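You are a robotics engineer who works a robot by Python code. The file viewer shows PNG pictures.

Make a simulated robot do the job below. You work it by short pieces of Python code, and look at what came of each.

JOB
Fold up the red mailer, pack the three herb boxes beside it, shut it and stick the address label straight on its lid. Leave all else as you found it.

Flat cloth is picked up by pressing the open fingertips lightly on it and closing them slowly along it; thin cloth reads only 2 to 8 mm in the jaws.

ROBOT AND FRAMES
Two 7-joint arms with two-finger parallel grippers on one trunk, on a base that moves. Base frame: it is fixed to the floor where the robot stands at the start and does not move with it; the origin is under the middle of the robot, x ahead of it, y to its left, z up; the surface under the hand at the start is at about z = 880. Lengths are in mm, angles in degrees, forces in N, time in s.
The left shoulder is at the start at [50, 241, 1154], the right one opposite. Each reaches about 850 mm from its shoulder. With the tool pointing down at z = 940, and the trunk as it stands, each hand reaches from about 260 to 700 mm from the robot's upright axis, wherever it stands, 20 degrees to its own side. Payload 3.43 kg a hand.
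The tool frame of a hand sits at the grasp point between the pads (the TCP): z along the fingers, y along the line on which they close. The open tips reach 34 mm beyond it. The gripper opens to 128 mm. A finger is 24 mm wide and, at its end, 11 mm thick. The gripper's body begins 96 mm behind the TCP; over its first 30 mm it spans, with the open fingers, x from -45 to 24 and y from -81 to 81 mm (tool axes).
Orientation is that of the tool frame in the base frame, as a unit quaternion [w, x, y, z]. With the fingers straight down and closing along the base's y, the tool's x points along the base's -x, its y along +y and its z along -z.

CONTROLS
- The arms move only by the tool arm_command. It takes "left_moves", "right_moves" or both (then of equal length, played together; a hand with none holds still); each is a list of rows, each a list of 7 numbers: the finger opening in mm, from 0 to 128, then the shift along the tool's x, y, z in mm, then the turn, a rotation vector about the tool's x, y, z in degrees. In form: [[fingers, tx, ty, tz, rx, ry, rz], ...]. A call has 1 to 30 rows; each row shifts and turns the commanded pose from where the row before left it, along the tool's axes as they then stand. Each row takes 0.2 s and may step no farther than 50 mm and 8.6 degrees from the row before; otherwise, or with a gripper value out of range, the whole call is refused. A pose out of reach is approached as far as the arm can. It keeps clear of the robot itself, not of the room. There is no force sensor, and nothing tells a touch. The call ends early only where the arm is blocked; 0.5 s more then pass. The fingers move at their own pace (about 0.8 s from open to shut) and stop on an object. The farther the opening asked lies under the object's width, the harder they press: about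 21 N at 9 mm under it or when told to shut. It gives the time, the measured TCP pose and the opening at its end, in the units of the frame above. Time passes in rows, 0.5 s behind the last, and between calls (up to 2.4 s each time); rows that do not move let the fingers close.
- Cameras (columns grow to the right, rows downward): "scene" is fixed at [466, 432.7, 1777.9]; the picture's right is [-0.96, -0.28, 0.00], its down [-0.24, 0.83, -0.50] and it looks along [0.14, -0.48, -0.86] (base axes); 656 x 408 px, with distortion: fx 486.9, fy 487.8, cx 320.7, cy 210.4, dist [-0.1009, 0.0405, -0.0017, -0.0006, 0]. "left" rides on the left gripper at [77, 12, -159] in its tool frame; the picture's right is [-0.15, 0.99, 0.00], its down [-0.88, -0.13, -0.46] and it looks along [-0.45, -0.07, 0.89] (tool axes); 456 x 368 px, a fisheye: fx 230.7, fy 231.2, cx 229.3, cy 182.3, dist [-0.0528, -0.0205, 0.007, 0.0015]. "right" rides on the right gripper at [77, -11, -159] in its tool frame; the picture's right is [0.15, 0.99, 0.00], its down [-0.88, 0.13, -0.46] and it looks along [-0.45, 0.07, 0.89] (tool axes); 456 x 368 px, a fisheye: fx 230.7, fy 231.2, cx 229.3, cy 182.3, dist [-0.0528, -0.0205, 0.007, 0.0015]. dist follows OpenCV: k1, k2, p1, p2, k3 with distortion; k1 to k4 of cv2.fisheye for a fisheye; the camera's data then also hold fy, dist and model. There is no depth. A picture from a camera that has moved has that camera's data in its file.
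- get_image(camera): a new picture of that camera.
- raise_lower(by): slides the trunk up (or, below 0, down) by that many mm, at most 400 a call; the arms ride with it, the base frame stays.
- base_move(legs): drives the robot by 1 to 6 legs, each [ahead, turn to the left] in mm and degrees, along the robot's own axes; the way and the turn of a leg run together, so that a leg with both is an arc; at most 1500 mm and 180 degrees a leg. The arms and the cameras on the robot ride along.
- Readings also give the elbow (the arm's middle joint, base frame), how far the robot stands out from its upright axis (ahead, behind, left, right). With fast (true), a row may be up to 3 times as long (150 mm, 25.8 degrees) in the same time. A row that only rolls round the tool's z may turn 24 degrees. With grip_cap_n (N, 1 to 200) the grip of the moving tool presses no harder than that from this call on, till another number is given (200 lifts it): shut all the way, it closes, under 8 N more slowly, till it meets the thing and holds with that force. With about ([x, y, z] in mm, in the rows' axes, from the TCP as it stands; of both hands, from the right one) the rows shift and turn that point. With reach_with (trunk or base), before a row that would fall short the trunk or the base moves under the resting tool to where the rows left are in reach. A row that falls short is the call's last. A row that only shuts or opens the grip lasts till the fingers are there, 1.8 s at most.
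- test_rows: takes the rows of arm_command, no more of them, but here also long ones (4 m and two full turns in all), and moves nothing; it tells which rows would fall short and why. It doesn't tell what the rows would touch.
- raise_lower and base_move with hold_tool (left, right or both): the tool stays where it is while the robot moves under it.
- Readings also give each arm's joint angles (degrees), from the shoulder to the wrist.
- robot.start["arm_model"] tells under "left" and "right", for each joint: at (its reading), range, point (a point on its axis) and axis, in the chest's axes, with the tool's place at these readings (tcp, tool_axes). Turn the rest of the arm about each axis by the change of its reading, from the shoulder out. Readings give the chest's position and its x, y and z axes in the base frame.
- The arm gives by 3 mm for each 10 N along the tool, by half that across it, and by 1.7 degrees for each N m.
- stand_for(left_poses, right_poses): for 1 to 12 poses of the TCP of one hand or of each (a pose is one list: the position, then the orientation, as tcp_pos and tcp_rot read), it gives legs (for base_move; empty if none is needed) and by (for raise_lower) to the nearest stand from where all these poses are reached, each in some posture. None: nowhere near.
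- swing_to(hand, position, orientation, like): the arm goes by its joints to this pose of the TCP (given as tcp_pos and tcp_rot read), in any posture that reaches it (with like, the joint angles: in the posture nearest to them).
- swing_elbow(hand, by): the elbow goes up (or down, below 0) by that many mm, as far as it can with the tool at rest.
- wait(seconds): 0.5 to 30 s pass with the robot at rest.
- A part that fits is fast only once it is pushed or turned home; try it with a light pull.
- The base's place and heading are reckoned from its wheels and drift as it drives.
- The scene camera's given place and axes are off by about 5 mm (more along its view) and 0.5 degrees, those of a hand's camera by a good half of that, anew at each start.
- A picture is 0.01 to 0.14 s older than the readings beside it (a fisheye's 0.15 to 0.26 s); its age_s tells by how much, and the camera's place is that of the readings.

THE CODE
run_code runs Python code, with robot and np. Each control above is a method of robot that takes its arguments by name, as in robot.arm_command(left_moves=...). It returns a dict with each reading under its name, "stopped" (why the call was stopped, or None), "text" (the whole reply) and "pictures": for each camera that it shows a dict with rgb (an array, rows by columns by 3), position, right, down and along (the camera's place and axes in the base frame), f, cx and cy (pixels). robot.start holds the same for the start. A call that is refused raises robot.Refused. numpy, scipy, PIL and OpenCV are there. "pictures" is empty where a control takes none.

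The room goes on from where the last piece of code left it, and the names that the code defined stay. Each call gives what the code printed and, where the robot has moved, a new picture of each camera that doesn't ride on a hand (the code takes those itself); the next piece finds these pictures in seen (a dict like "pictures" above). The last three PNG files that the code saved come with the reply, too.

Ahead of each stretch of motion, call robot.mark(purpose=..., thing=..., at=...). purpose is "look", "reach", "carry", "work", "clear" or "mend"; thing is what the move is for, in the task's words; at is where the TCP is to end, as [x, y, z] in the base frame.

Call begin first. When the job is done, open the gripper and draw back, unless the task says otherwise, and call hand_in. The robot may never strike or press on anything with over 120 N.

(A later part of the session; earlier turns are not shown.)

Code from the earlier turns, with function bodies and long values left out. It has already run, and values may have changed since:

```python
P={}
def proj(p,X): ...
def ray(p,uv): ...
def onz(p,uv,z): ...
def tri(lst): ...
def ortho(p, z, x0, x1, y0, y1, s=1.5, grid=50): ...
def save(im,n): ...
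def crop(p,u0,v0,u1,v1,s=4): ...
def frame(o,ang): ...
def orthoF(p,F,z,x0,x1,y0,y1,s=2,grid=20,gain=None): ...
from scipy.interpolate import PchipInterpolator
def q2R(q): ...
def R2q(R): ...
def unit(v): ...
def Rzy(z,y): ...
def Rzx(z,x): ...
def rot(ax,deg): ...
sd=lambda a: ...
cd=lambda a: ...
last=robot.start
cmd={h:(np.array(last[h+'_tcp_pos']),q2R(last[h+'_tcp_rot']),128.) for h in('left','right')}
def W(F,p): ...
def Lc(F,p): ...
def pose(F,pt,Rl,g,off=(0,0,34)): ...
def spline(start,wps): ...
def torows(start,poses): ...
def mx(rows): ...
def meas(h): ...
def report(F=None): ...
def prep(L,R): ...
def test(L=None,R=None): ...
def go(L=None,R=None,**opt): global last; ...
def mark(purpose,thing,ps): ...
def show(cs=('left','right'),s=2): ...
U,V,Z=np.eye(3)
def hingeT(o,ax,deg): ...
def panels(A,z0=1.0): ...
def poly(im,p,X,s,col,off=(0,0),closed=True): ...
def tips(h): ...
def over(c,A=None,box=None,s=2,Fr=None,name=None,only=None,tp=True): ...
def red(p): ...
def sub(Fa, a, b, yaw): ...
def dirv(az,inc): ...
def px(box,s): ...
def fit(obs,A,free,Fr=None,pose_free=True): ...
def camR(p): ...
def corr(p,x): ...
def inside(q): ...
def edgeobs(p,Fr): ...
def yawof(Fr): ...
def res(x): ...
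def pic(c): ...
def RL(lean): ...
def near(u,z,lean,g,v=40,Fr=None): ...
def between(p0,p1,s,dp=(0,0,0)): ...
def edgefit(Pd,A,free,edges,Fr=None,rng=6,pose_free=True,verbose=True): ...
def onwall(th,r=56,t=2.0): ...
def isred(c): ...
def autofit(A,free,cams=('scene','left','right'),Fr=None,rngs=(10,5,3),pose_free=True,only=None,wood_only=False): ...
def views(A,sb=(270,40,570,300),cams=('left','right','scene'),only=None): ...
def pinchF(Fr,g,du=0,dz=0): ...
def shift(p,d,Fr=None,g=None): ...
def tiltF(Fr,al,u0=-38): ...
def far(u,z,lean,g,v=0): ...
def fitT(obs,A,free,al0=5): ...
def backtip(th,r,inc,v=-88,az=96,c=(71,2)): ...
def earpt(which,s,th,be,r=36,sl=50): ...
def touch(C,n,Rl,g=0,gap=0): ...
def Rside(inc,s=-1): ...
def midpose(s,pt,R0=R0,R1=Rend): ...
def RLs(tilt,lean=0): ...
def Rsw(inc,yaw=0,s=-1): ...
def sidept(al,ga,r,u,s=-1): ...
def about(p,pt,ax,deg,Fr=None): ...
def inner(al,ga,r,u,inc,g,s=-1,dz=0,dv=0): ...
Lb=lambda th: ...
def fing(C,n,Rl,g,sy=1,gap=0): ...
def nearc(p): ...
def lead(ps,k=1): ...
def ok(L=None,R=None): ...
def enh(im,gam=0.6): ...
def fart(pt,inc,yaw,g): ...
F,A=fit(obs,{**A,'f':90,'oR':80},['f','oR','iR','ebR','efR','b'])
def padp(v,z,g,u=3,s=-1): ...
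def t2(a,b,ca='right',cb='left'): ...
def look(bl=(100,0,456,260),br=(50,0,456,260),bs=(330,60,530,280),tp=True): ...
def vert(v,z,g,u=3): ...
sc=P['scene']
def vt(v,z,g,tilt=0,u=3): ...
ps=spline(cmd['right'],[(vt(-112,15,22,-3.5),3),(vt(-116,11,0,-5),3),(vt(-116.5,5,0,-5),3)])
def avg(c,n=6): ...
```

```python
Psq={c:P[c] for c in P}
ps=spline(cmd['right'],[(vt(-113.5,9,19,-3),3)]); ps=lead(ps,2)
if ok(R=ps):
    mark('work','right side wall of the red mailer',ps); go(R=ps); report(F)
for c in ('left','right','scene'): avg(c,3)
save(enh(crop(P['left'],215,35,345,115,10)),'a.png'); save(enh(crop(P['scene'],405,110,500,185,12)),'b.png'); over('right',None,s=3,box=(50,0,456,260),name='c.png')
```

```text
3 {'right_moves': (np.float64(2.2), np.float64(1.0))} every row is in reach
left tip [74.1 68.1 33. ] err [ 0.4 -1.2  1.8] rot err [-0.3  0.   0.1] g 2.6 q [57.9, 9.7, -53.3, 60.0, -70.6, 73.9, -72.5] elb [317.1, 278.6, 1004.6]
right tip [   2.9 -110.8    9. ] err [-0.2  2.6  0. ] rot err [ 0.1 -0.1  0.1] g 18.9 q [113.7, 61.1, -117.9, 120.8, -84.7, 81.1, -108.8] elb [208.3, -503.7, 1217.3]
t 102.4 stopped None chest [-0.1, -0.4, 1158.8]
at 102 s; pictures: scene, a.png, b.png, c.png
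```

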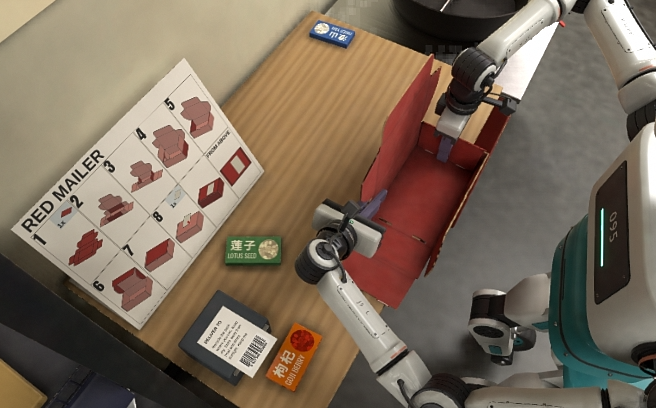

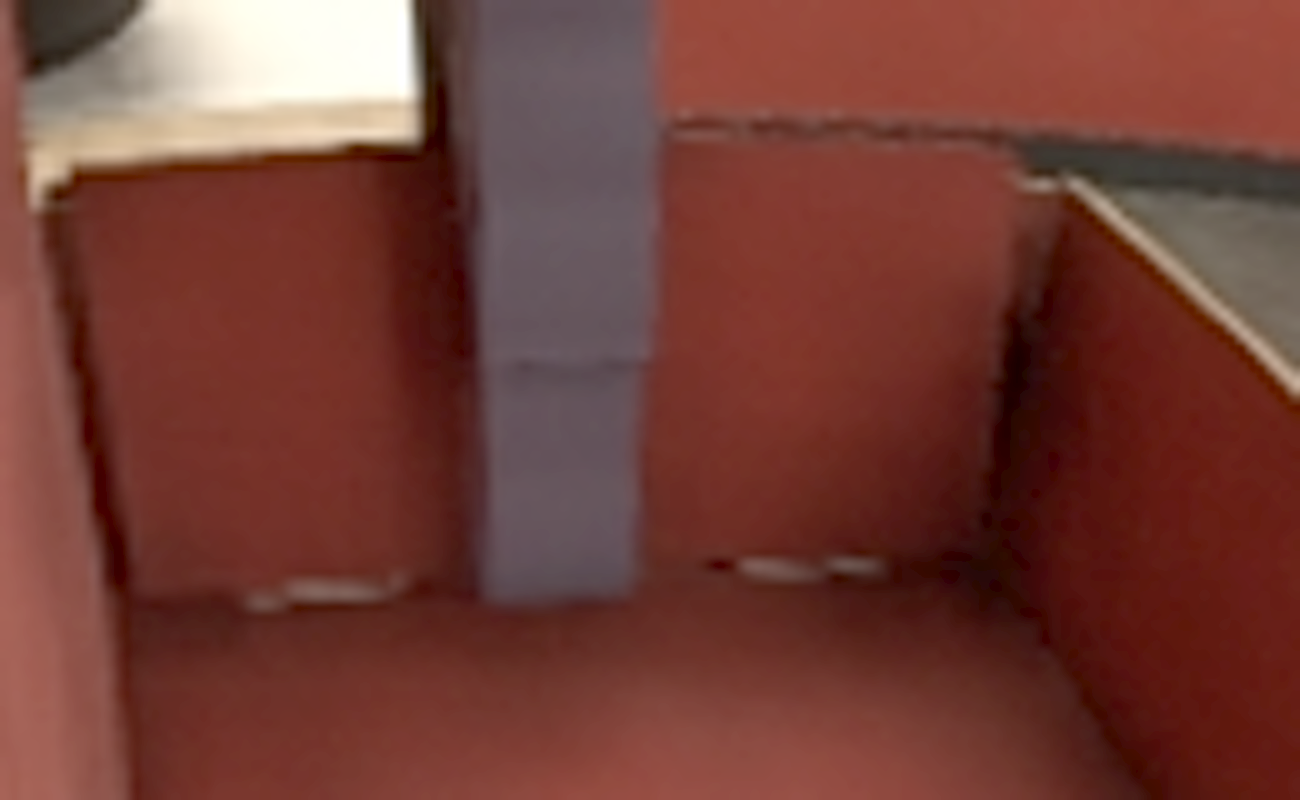

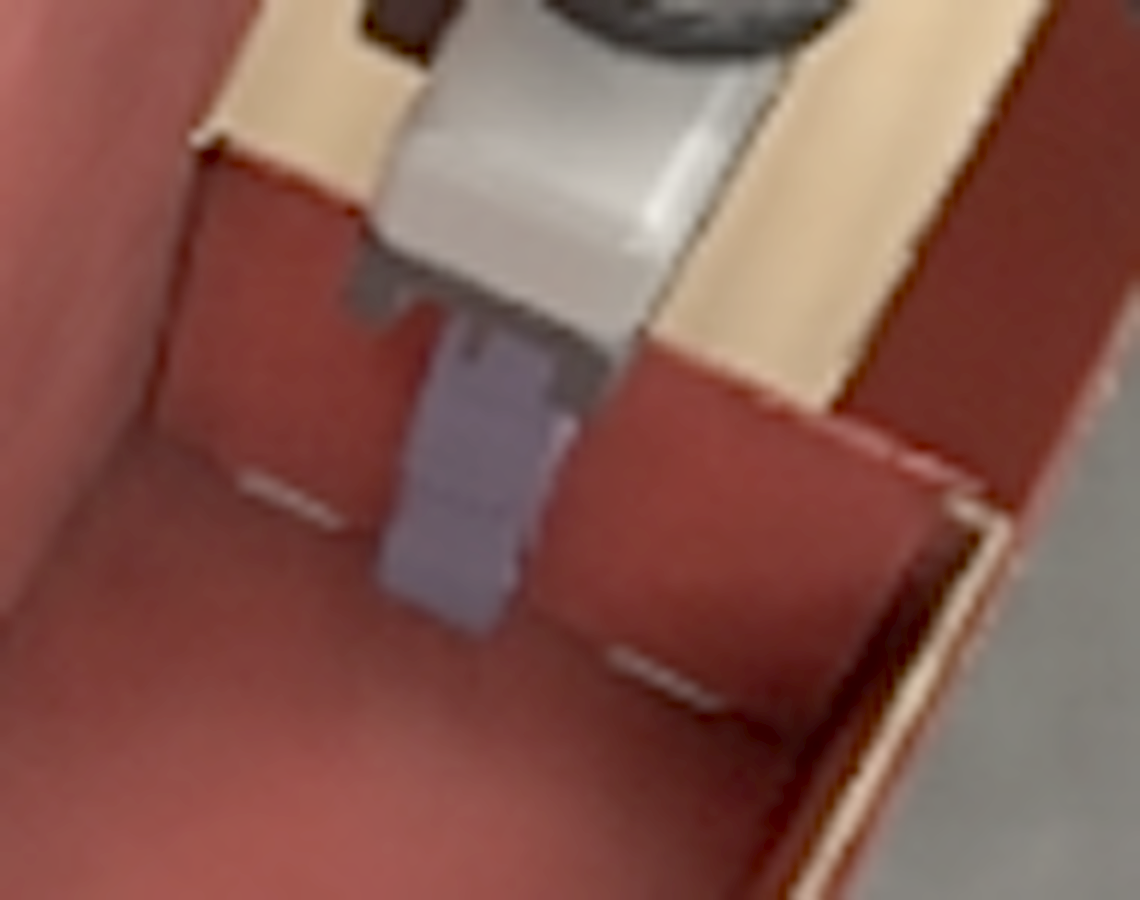

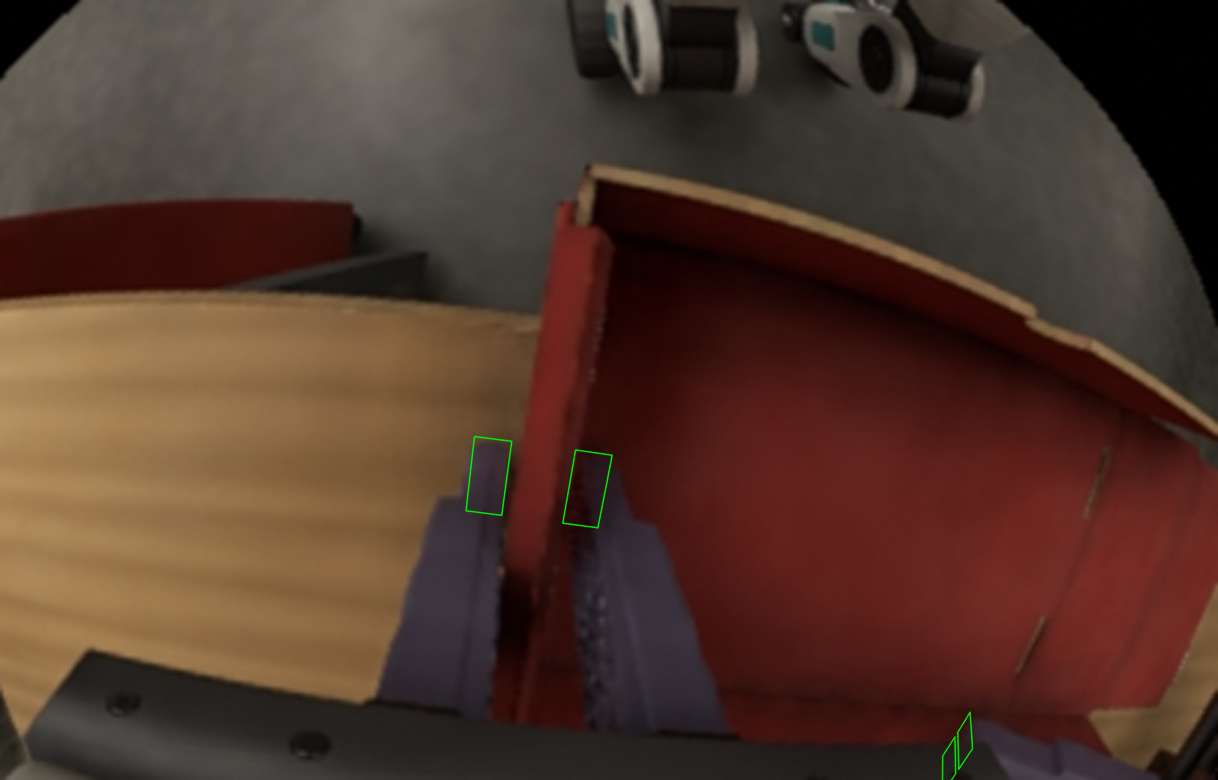

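```python
ps=spline(cmd['right'],[(vt(-127.5,10,19,-4.5),4),(vt(-128,2,19,-4.5),3)])
if ok(R=ps):
    mark('work','right side wall of the red mailer',ps); go(R=ps); report(F)
def lookR():
    for c in ('left','right','scene'): avg(c,3)
    save(enh(crop(P['left'],215,35,345,115,10)),'a.png'); save(enh(crop(P['scene'],405,110,500,185,12)),'b.png'); over('right',None,s=3,box=(50,0,456,260),name='c.png')
lookR()
```

```text
7 {'right_moves': (np.float64(4.5), np.float64(0.5))} every row is in reach
left tip [71.9 65.  32.3] err [-1.8 -4.3  1.1] rot err [-0.3  0.3  0.3] g 2.6 q [57.6, 9.6, -53.5, 60.5, -70.8, 73.3, -71.9] elb [314.8, 278.3, 1004.2]
right tip [   3.9 -122.5    4.6] err [0.8 5.  2.6] rot err [ 0.8 -0.1  0.2] g 20.3 q [113.4, 62.4, -118.3, 121.1, -86.1, 81.8, -109.6] elb [198.9, -508.9, 1216.7]
t 104.1 stopped None chest [-0.3, -0.1, 1158.8]
at 104 s; pictures: scene, a.png, b.png, c.png
```

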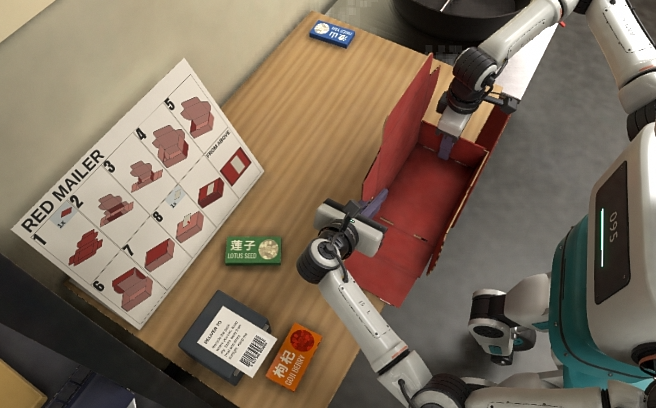

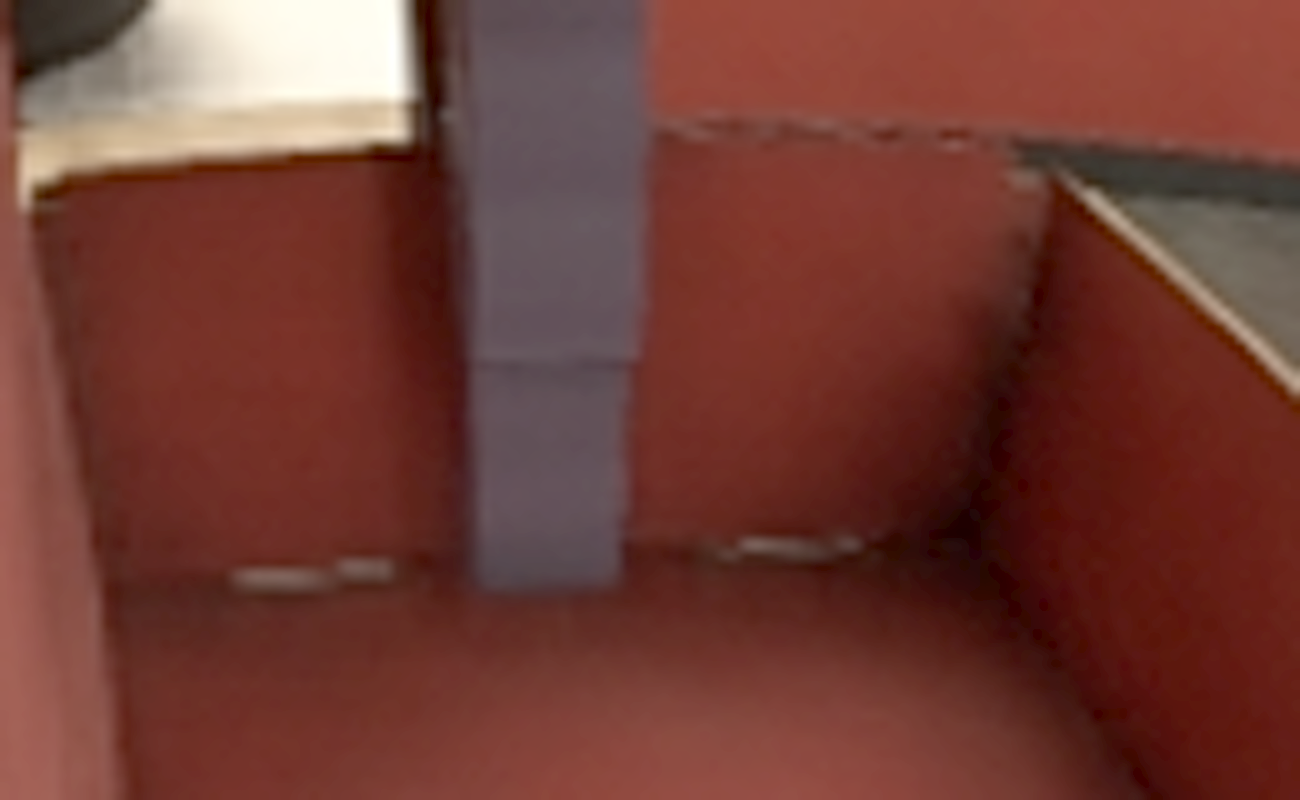

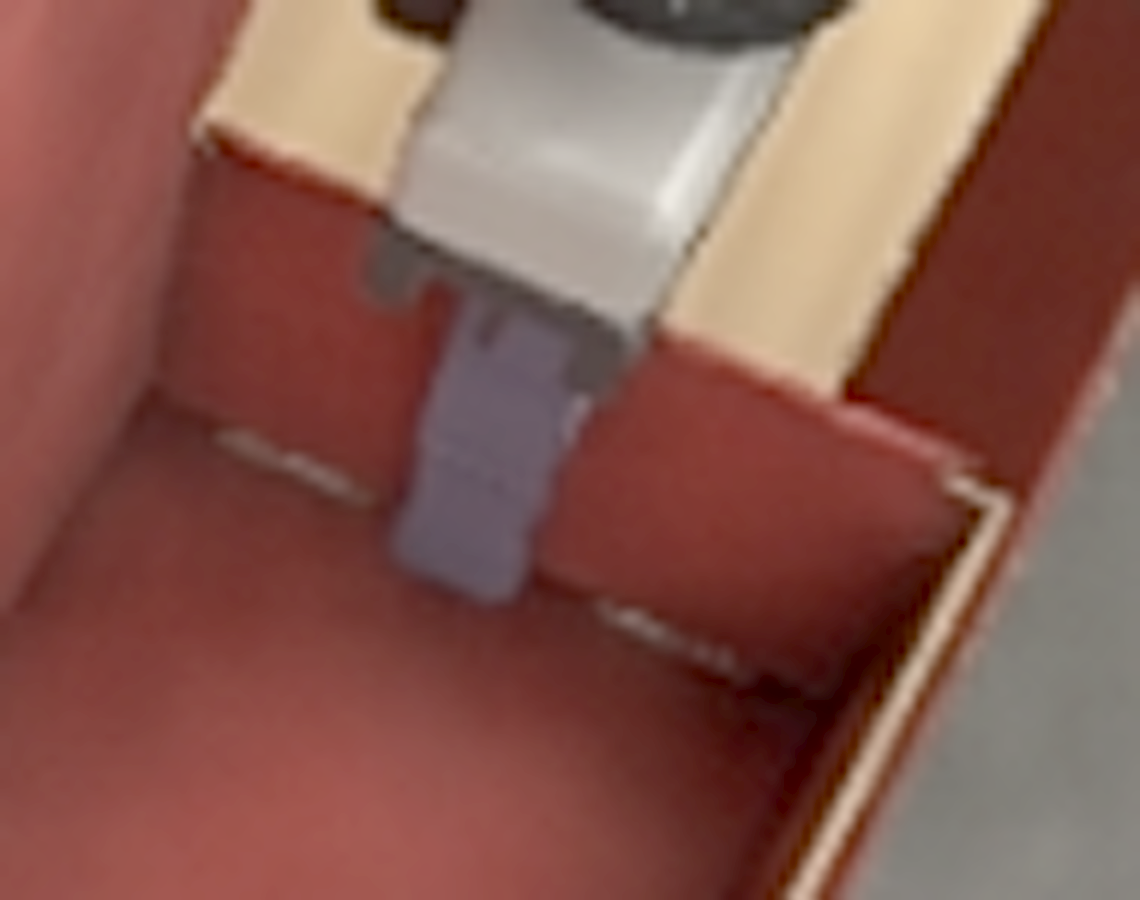

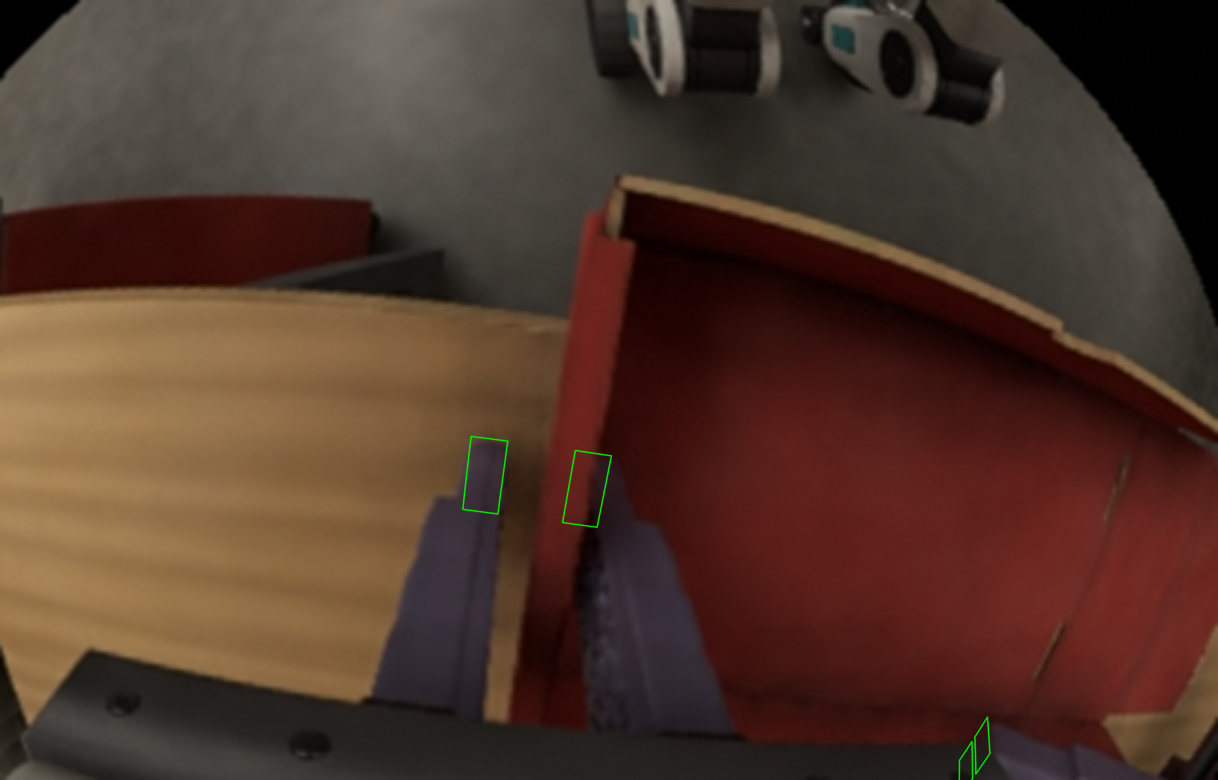

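```python
print('front top',t2((256.7,60),(320.8,52.5)))
print('strip inner front',t2((261.3,81),(316,50.3)))
for z in (74,77): print(z,[Lc(F,onz(P['right'],np.array(uv)-.5,880+z)).ravel() for uv in((247.3,71.7),(261.3,81),(256.7,60))])
def onv(p,uv,v):
    d=ray(p,np.array(uv)-.5).ravel()@F[1]; o=Lc(F,p['position']); return o+d*(v-o[1])/d[1]
for n,uv in (('tab b',(215+31,35+57.5)),('tab f',(215+79,35+54.7)),('top b',(215+8,35+18)),('top mid',(215+40,35+14.8)),('top f',(215+100,35+15)),('ear b',(215+5,35+20.6)),('ear f',(215+103,35+17.7))):
    print(n,onv(P['left'],uv,-112))
save(crop(P['right'],225,45,305,125,12),'a.png')
print(Lc(F,P['right']['position']),Lc(F,P['left']['position']))
```

```text
front top (array([ -84.9, -115.7,   72.8]), [0.4240927743967381, 0.4240927743966475])
strip inner front (array([ -73.9, -111.5,   77.6]), [0.9194558837866529, 0.9194558837865826])
74 [array([ -76.8, -119.8,   74. ]), array([ -73. , -111.6,   74. ]), array([ -84.4, -115.9,   74. ])]
77 [array([ -76.8, -119.8,   77. ]), array([ -73.1, -111.8,   77. ]), array([ -84.1, -116. ,   77. ])]
tab b [  36. -112.    4.]
tab f [ -42.5 -112.     4.3]
top b [  64.4 -112.    76.2]
top mid [  18.8 -112.    77.2]
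top f [ -73.4 -112.    77.7]
ear b [  69.1 -112.    72.5]
ear f [ -78.8 -112.    73.3]
[ -74.4 -120.9  199.7] [ 64.9 206.8 184.5]
at 104 s; pictures: a.png
```

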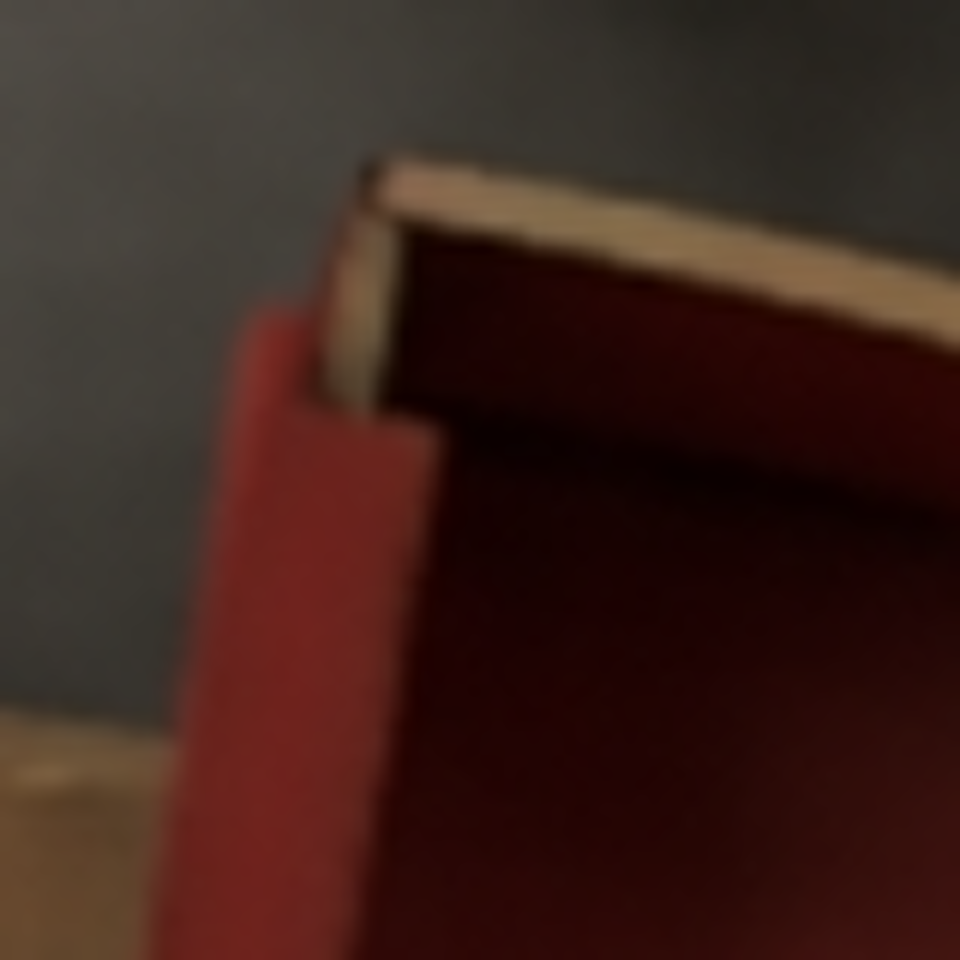

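```python
Rd=np.diag([-1.,1,-1])
def piv(u,v,z,psi,g,tilt=-4): return pose(F,[u,v,z],rot(U,tilt)@rot(Z,-psi)@Rd,g,(-12,g/2,34))
p=cmd['right']; print(Lc(F,p[0]+p[1]@[-12,p[2]/2,34]))
keys=[(0,None),(2,(14,-108,8,3,24)),(5,(10,-106.5,14,22,58)),(8,(6,-106.5,18,46,92)),(11,(4,-106.5,20,70,108)),(14,(4,-107,20,90,104))]
e0=Lc(F,p[0]+p[1]@[-12,p[2]/2,34]); Y=np.array([np.r_[e0,0,19]]+[k[1] for k in keys[1:]],float); t=np.array([k[0] for k in keys],float)
f=PchipInterpolator(np.r_[-1,t,t[-1]+1],np.vstack([Y[0],Y,Y[-1]]))
ps=[piv(*f(k)) for k in range(1,15)]
ps=lead(ps,1)
ok(R=ps)
for q in ps:
    g=q[2]; c=[Lc(F,q[0]+q[1]@[x,-g/2,34]) for x in(12,-12)]; print(round(g),np.round(c[0]),np.round(c[1]))
```

```text
[  15.  -118.5    1.3]
14 {'right_moves': (np.float64(8.6), np.float64(8.4))} every row is in reach
24 [ -10. -135.    6.] [  14. -136.    6.]
32 [ -11. -135.   10.] [  13. -136.   10.]
45 [ -16. -142.   13.] [   8. -145.   13.]
58 [ -25. -150.   15.] [  -1. -156.   16.]
70 [ -36. -157.   18.] [ -14. -166.   18.]
82 [ -50. -161.   19.] [ -29. -173.   20.]
92 [ -65. -161.   21.] [ -46. -175.   22.]
99 [ -80. -156.   21.] [ -63. -173.   23.]
105 [ -92. -147.   22.] [ -78. -166.   23.]
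108 [-101. -135.   22.] [ -90. -156.   23.]
107 [-105. -121.   21.] [ -97. -143.   23.]
105 [-105. -104.   20.] [-100. -128.   21.]
104 [-102.  -89.   19.] [-100. -113.   20.]
104 [-100.  -83.   18.] [-100. -107.   20.]
at 104 s; pictures: scene
```

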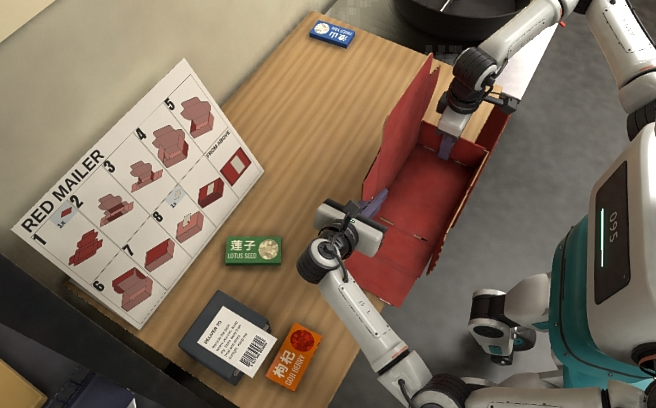

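```python
mark('mend','front wall of the red mailer, leaning out',ps); go(R=ps); report(F)
look(br=(0,0,456,300))
```

```text
left tip [73.9 67.6 32.6] err [ 0.2 -1.7  1.5] rot err [-0.2  0.1  0.2] g 2.6 q [57.9, 9.6, -53.4, 59.9, -70.6, 73.9, -72.5] elb [313.3, 276.5, 1005.7]
right tip [-50.2 -93.7  19.5] err [-2.1  1.1  0.3] rot err [0.4 0.  0.1] g 104.4 q [117.6, 59.3, -118.7, 130.7, -82.9, 81.3, -8.1] elb [211.4, -499.3, 1233.0]
t 107.5 stopped None chest [-0.2, -0.4, 1158.8]
at 108 s; pictures: scene, a.png, b.png, c.png
```

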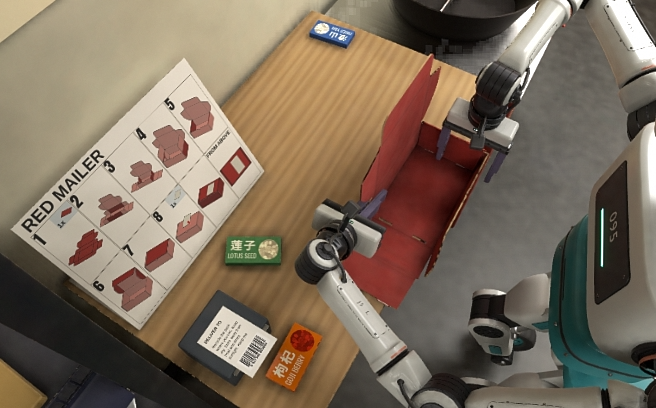

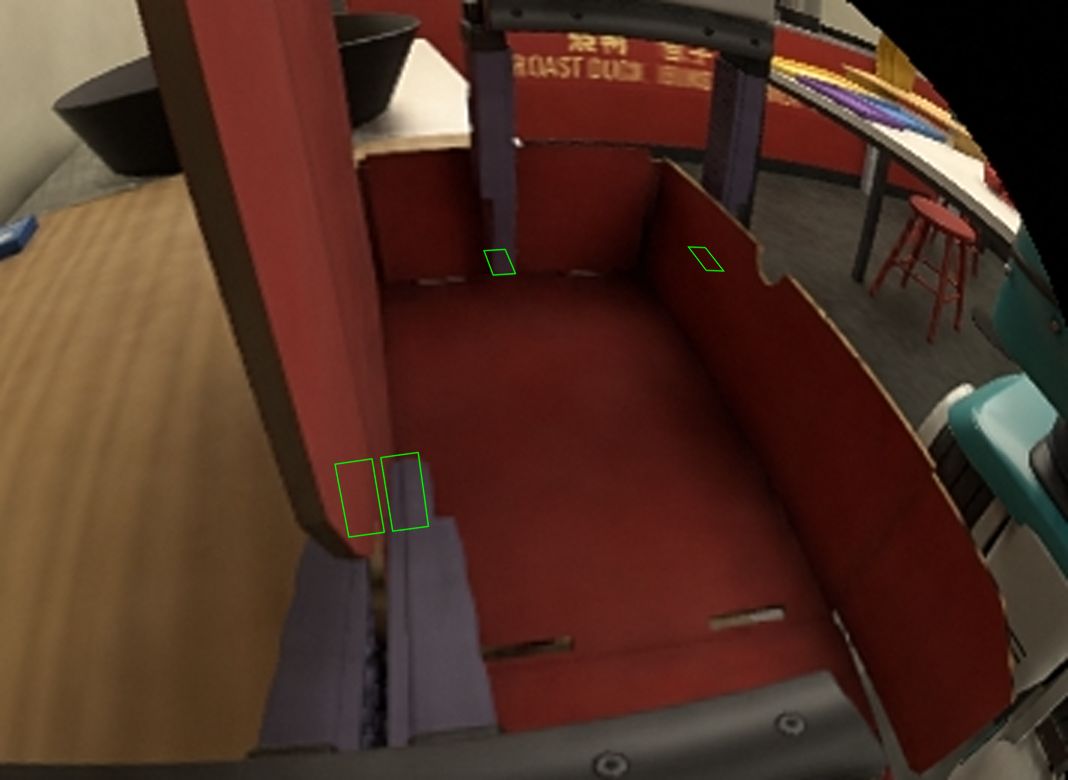

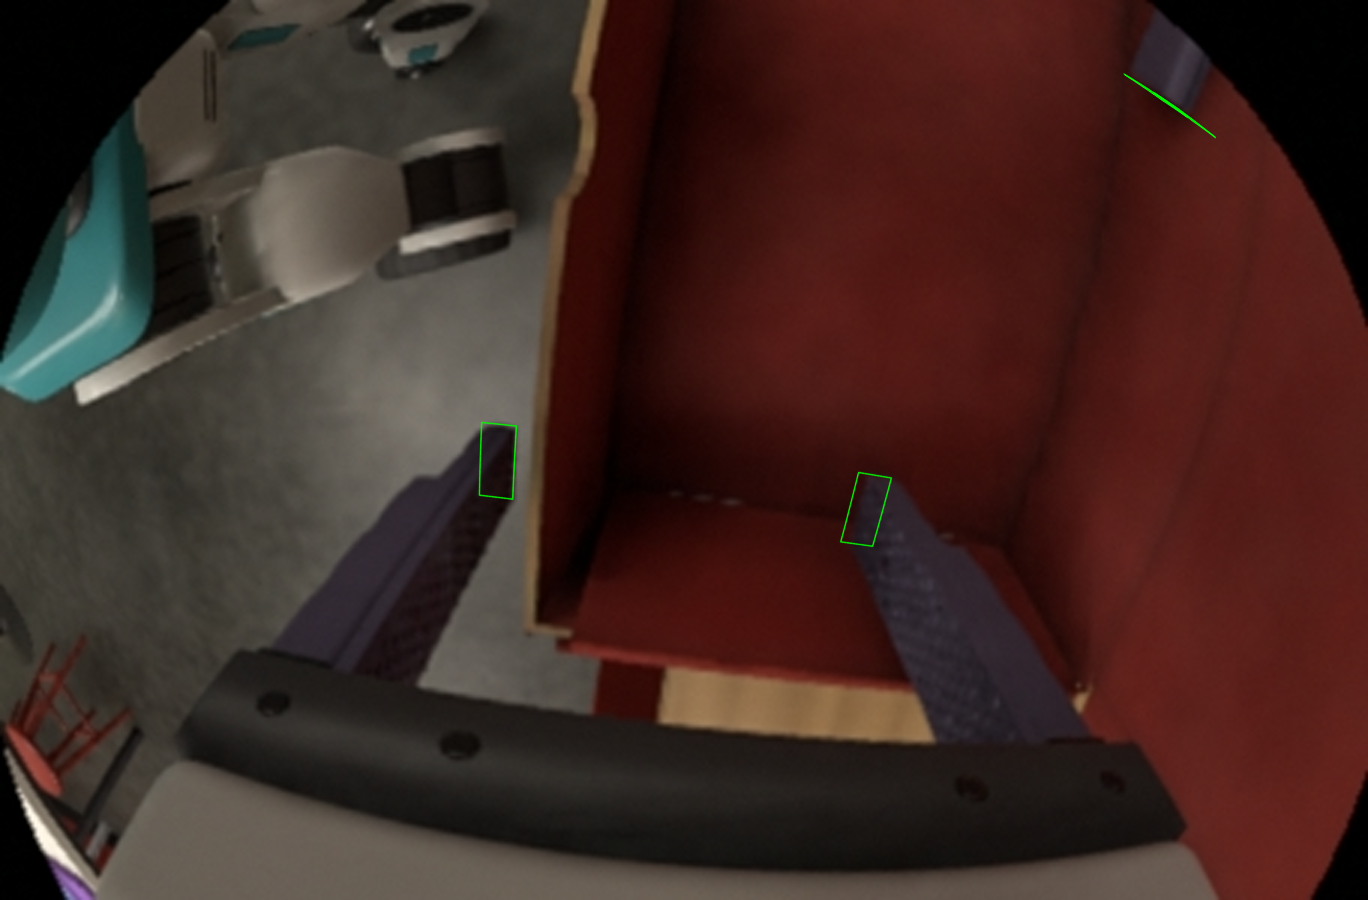

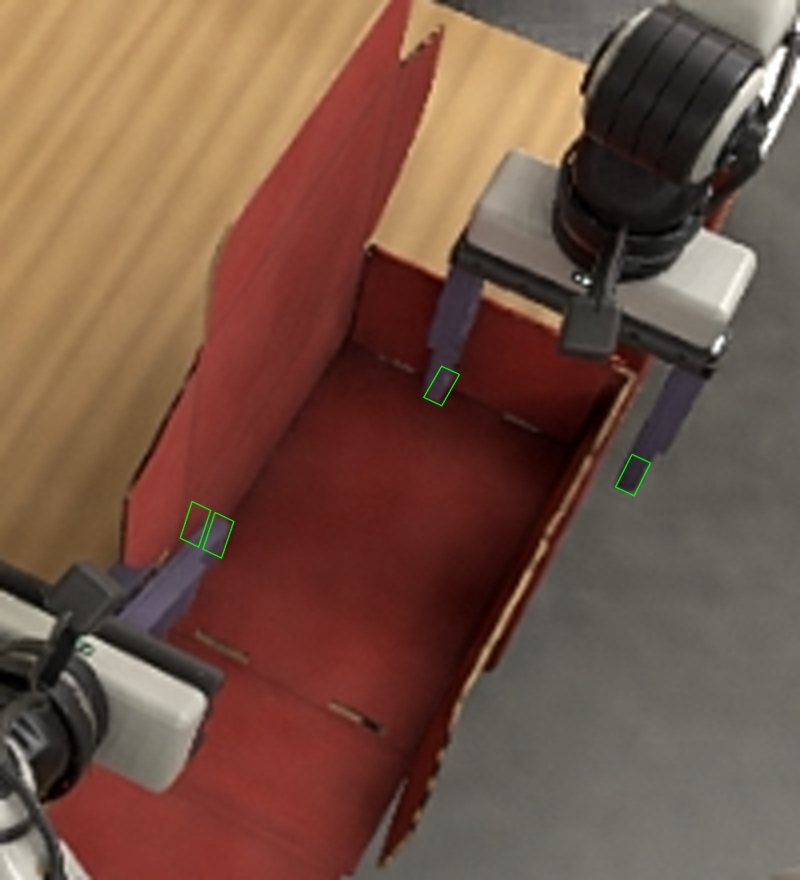

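```python
for uv in ((527/3,622/3),(557/3,645/3),(572/3,642/3)): print(Lc(F,onz(P['right'],np.array(uv)-.5,880+75)))
def path(h,keys,fn,start):
    t=np.r_[0,np.cumsum([k[1] for k in keys])].astype(float); Y=np.array([start]+[k[0] for k in keys],float)
    f=PchipInterpolator(np.r_[-1,t,t[-1]+1],np.vstack([Y[0],Y,Y[-1]])); return [fn(*f(k)) for k in range(1,int(t[-1])+1)]
ps=path('right',[((4,-107,20,90,77),4),((4,-116,19,90,77),3),((4,-117,9,90,77),3)],piv,(4,-107,20,90,104)); ps=lead(ps,1)
if ok(R=ps):
    mark('work','front wall and right side wall of the red mailer',ps); go(R=ps); report(F)
for c in ('left','right','scene'): avg(c,3)
save(enh(crop(P['left'],215,35,345,115,10)),'a.png'); save(enh(crop(P['scene'],405,110,500,185,12)),'b.png'); save(enh(crop(P['right'],150,130,370,260,6)),'c.png')
```

```text
[[ -86.2 -109.4   75. ]]
[[ -78.4 -115.4   75. ]]
[[ -74.6 -113.7   75. ]]
10 {'right_moves': (np.float64(4.7), np.float64(0.0))} every row is in reach
left tip [77.  67.4 31.5] err [ 2.4 -1.9  0.4] rot err [-0.2 -0.2  1.6] g 3.1 q [57.1, 10.3, -53.4, 61.8, -71.3, 71.9, -71.2] elb [312.4, 280.6, 1002.3]
right tip [ -36.1 -101.8    8.4] err [-1.8  2.9  0.2] rot err [ 0.6 -0.3  0.6] g 77.6 q [115.8, 60.8, -119.4, 128.8, -85.3, 80.6, -11.4] elb [204.2, -504.2, 1220.6]
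t 109.9 stopped None chest [-0.1, -0.3, 1158.8]
at 110 s; pictures: scene, a.png, b.png, c.png
```

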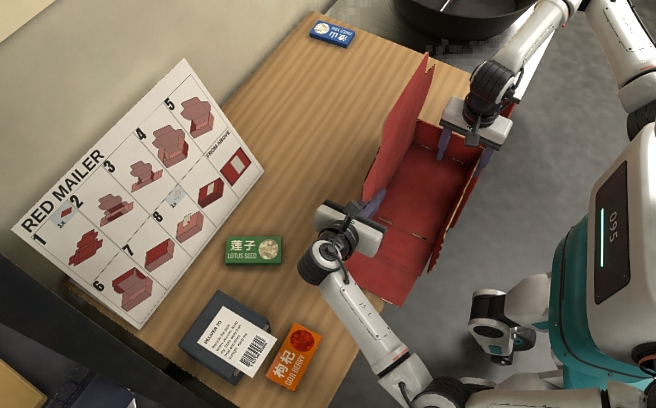

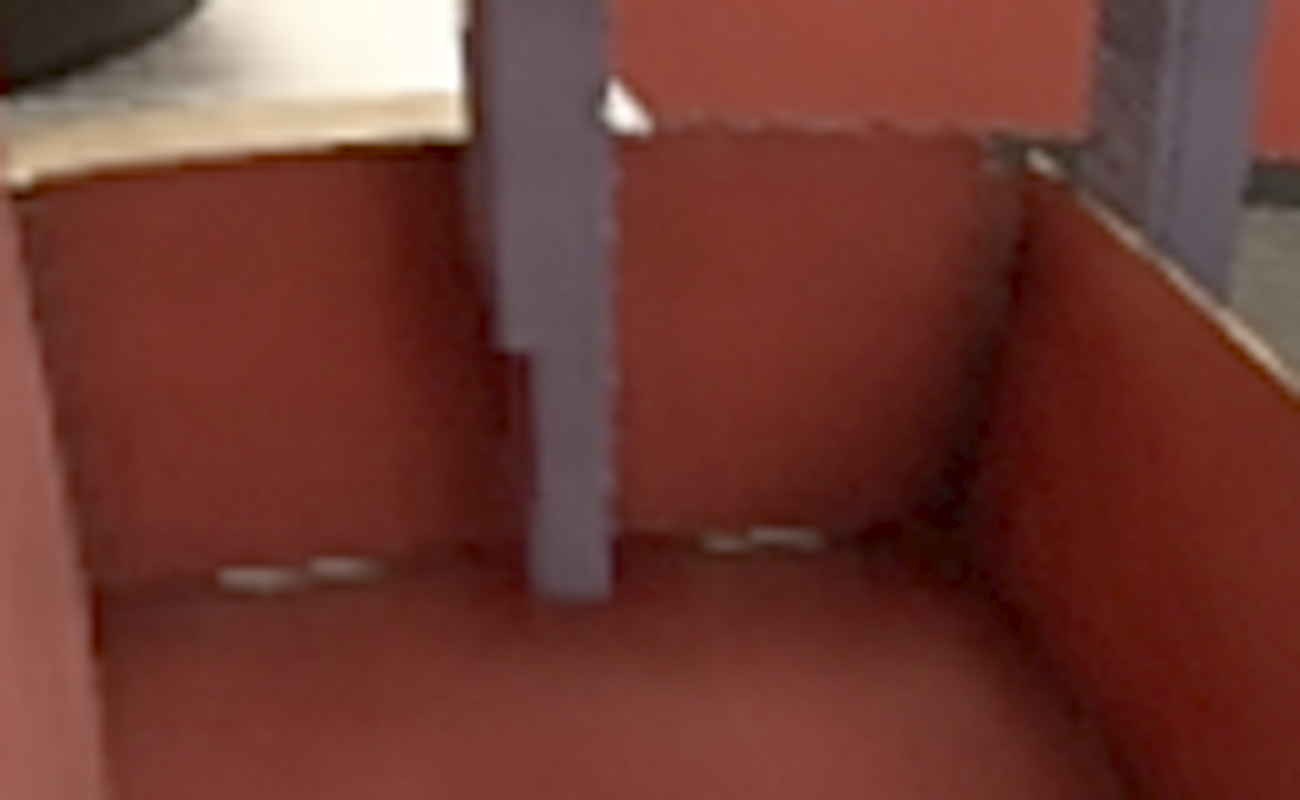

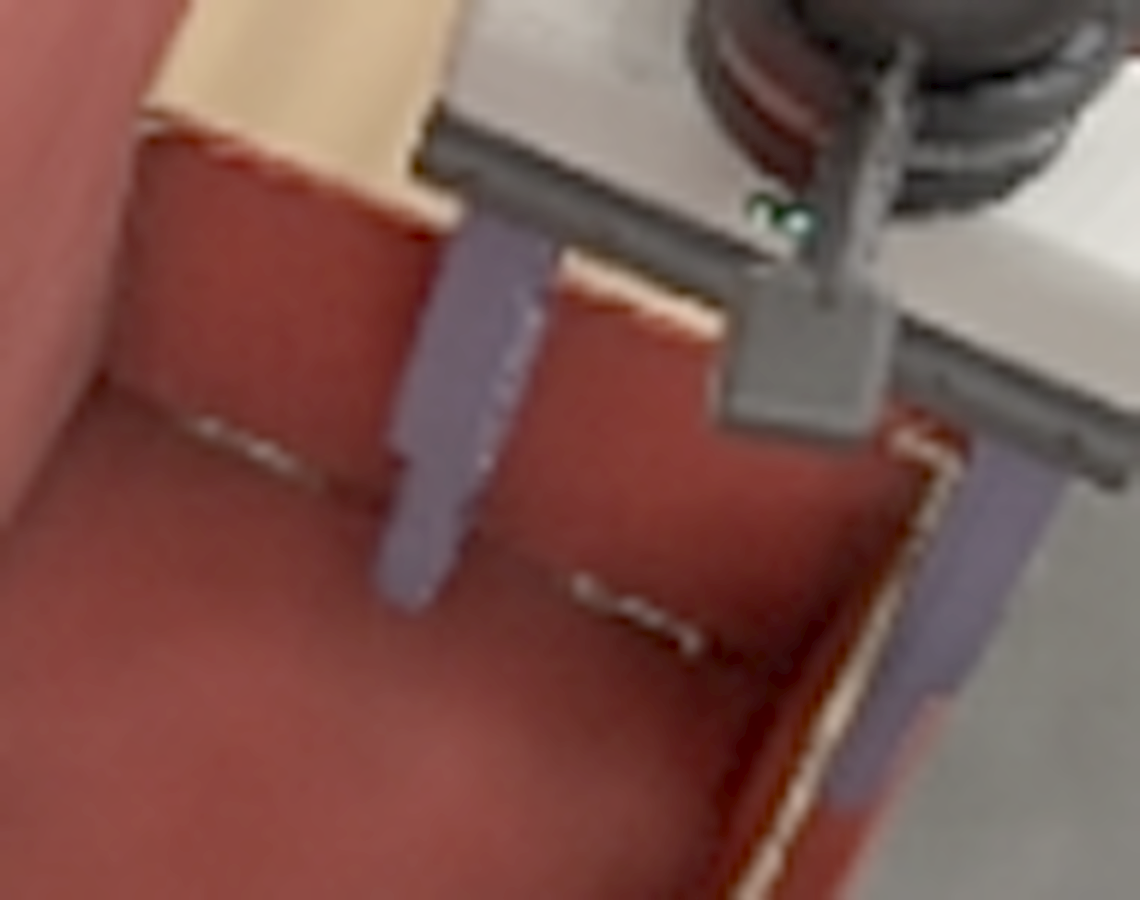

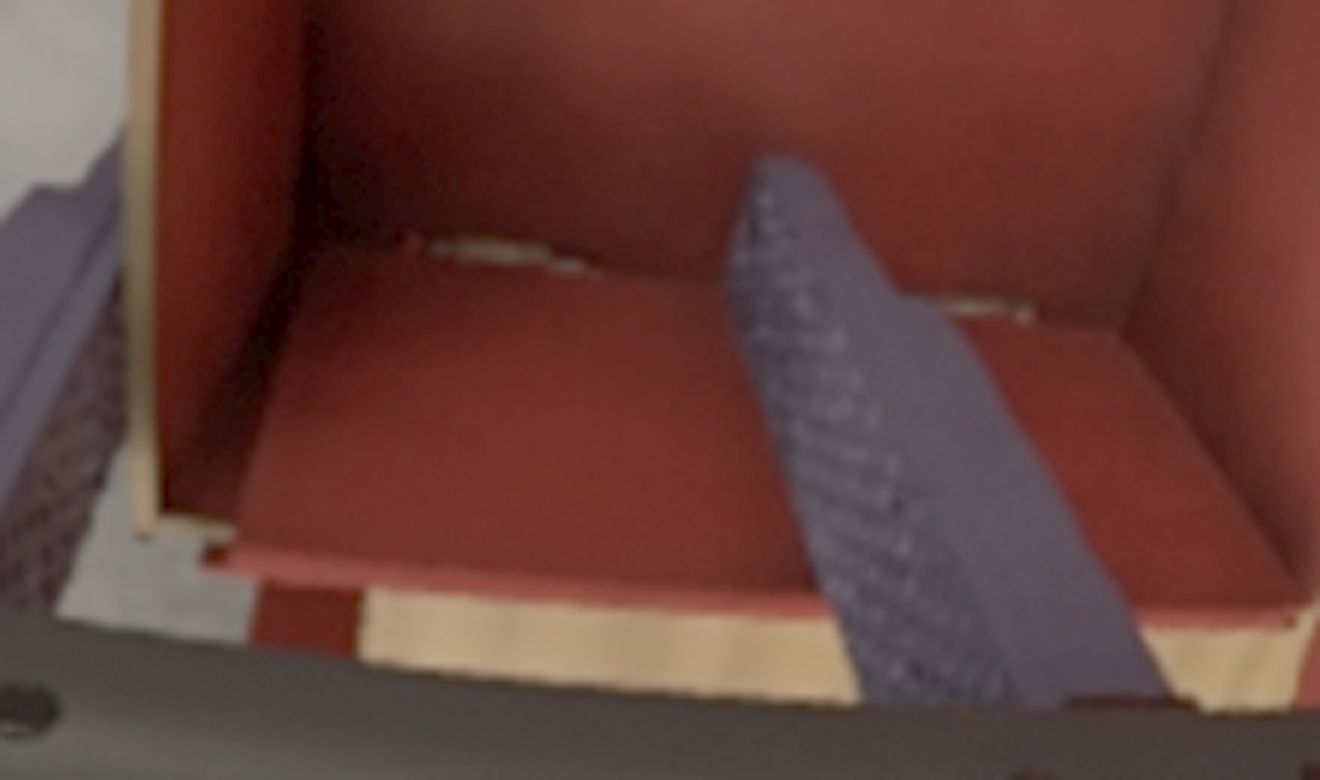

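```python
ps=path('right',[((4,-82,27,90,77),6)],piv,(4,-117,9,90,77))
if ok(R=ps):
    mark('mend','front wall of the red mailer, leaning out',ps); go(R=ps); report(F)
def lookR():
    for c in ('left','right','scene'): avg(c,2)
    save(enh(crop(P['left'],205,30,365,130,8)),'a.png'); save(enh(crop(P['scene'],380,100,510,260,7)),'b.png'); save(enh(crop(P['right'],140,110,380,260,5)),'c.png')
lookR()
```

```text
6 {'right_moves': (np.float64(9.5), np.float64(0.0))} every row is in reach
left tip [74.8 67.5 32.7] err [ 0.9 -1.8  1.6] rot err [-0.1 -0.2  0.3] g 2.7 q [57.8, 9.9, -53.4, 60.4, -70.9, 73.5, -72.2] elb [316.7, 275.8, 1005.1]
right tip [-35.7 -70.2  26.8] err [-1.3 -0.3  0.6] rot err [ 0.2 -0.1  0.2] g 78.3 q [115.8, 53.7, -116.0, 126.3, -81.1, 81.4, -7.2] elb [234.1, -479.7, 1237.3]
t 111.4 stopped None chest [-0.1, -0.4, 1158.8]
at 111 s; pictures: scene, a.png, b.png, c.png
```

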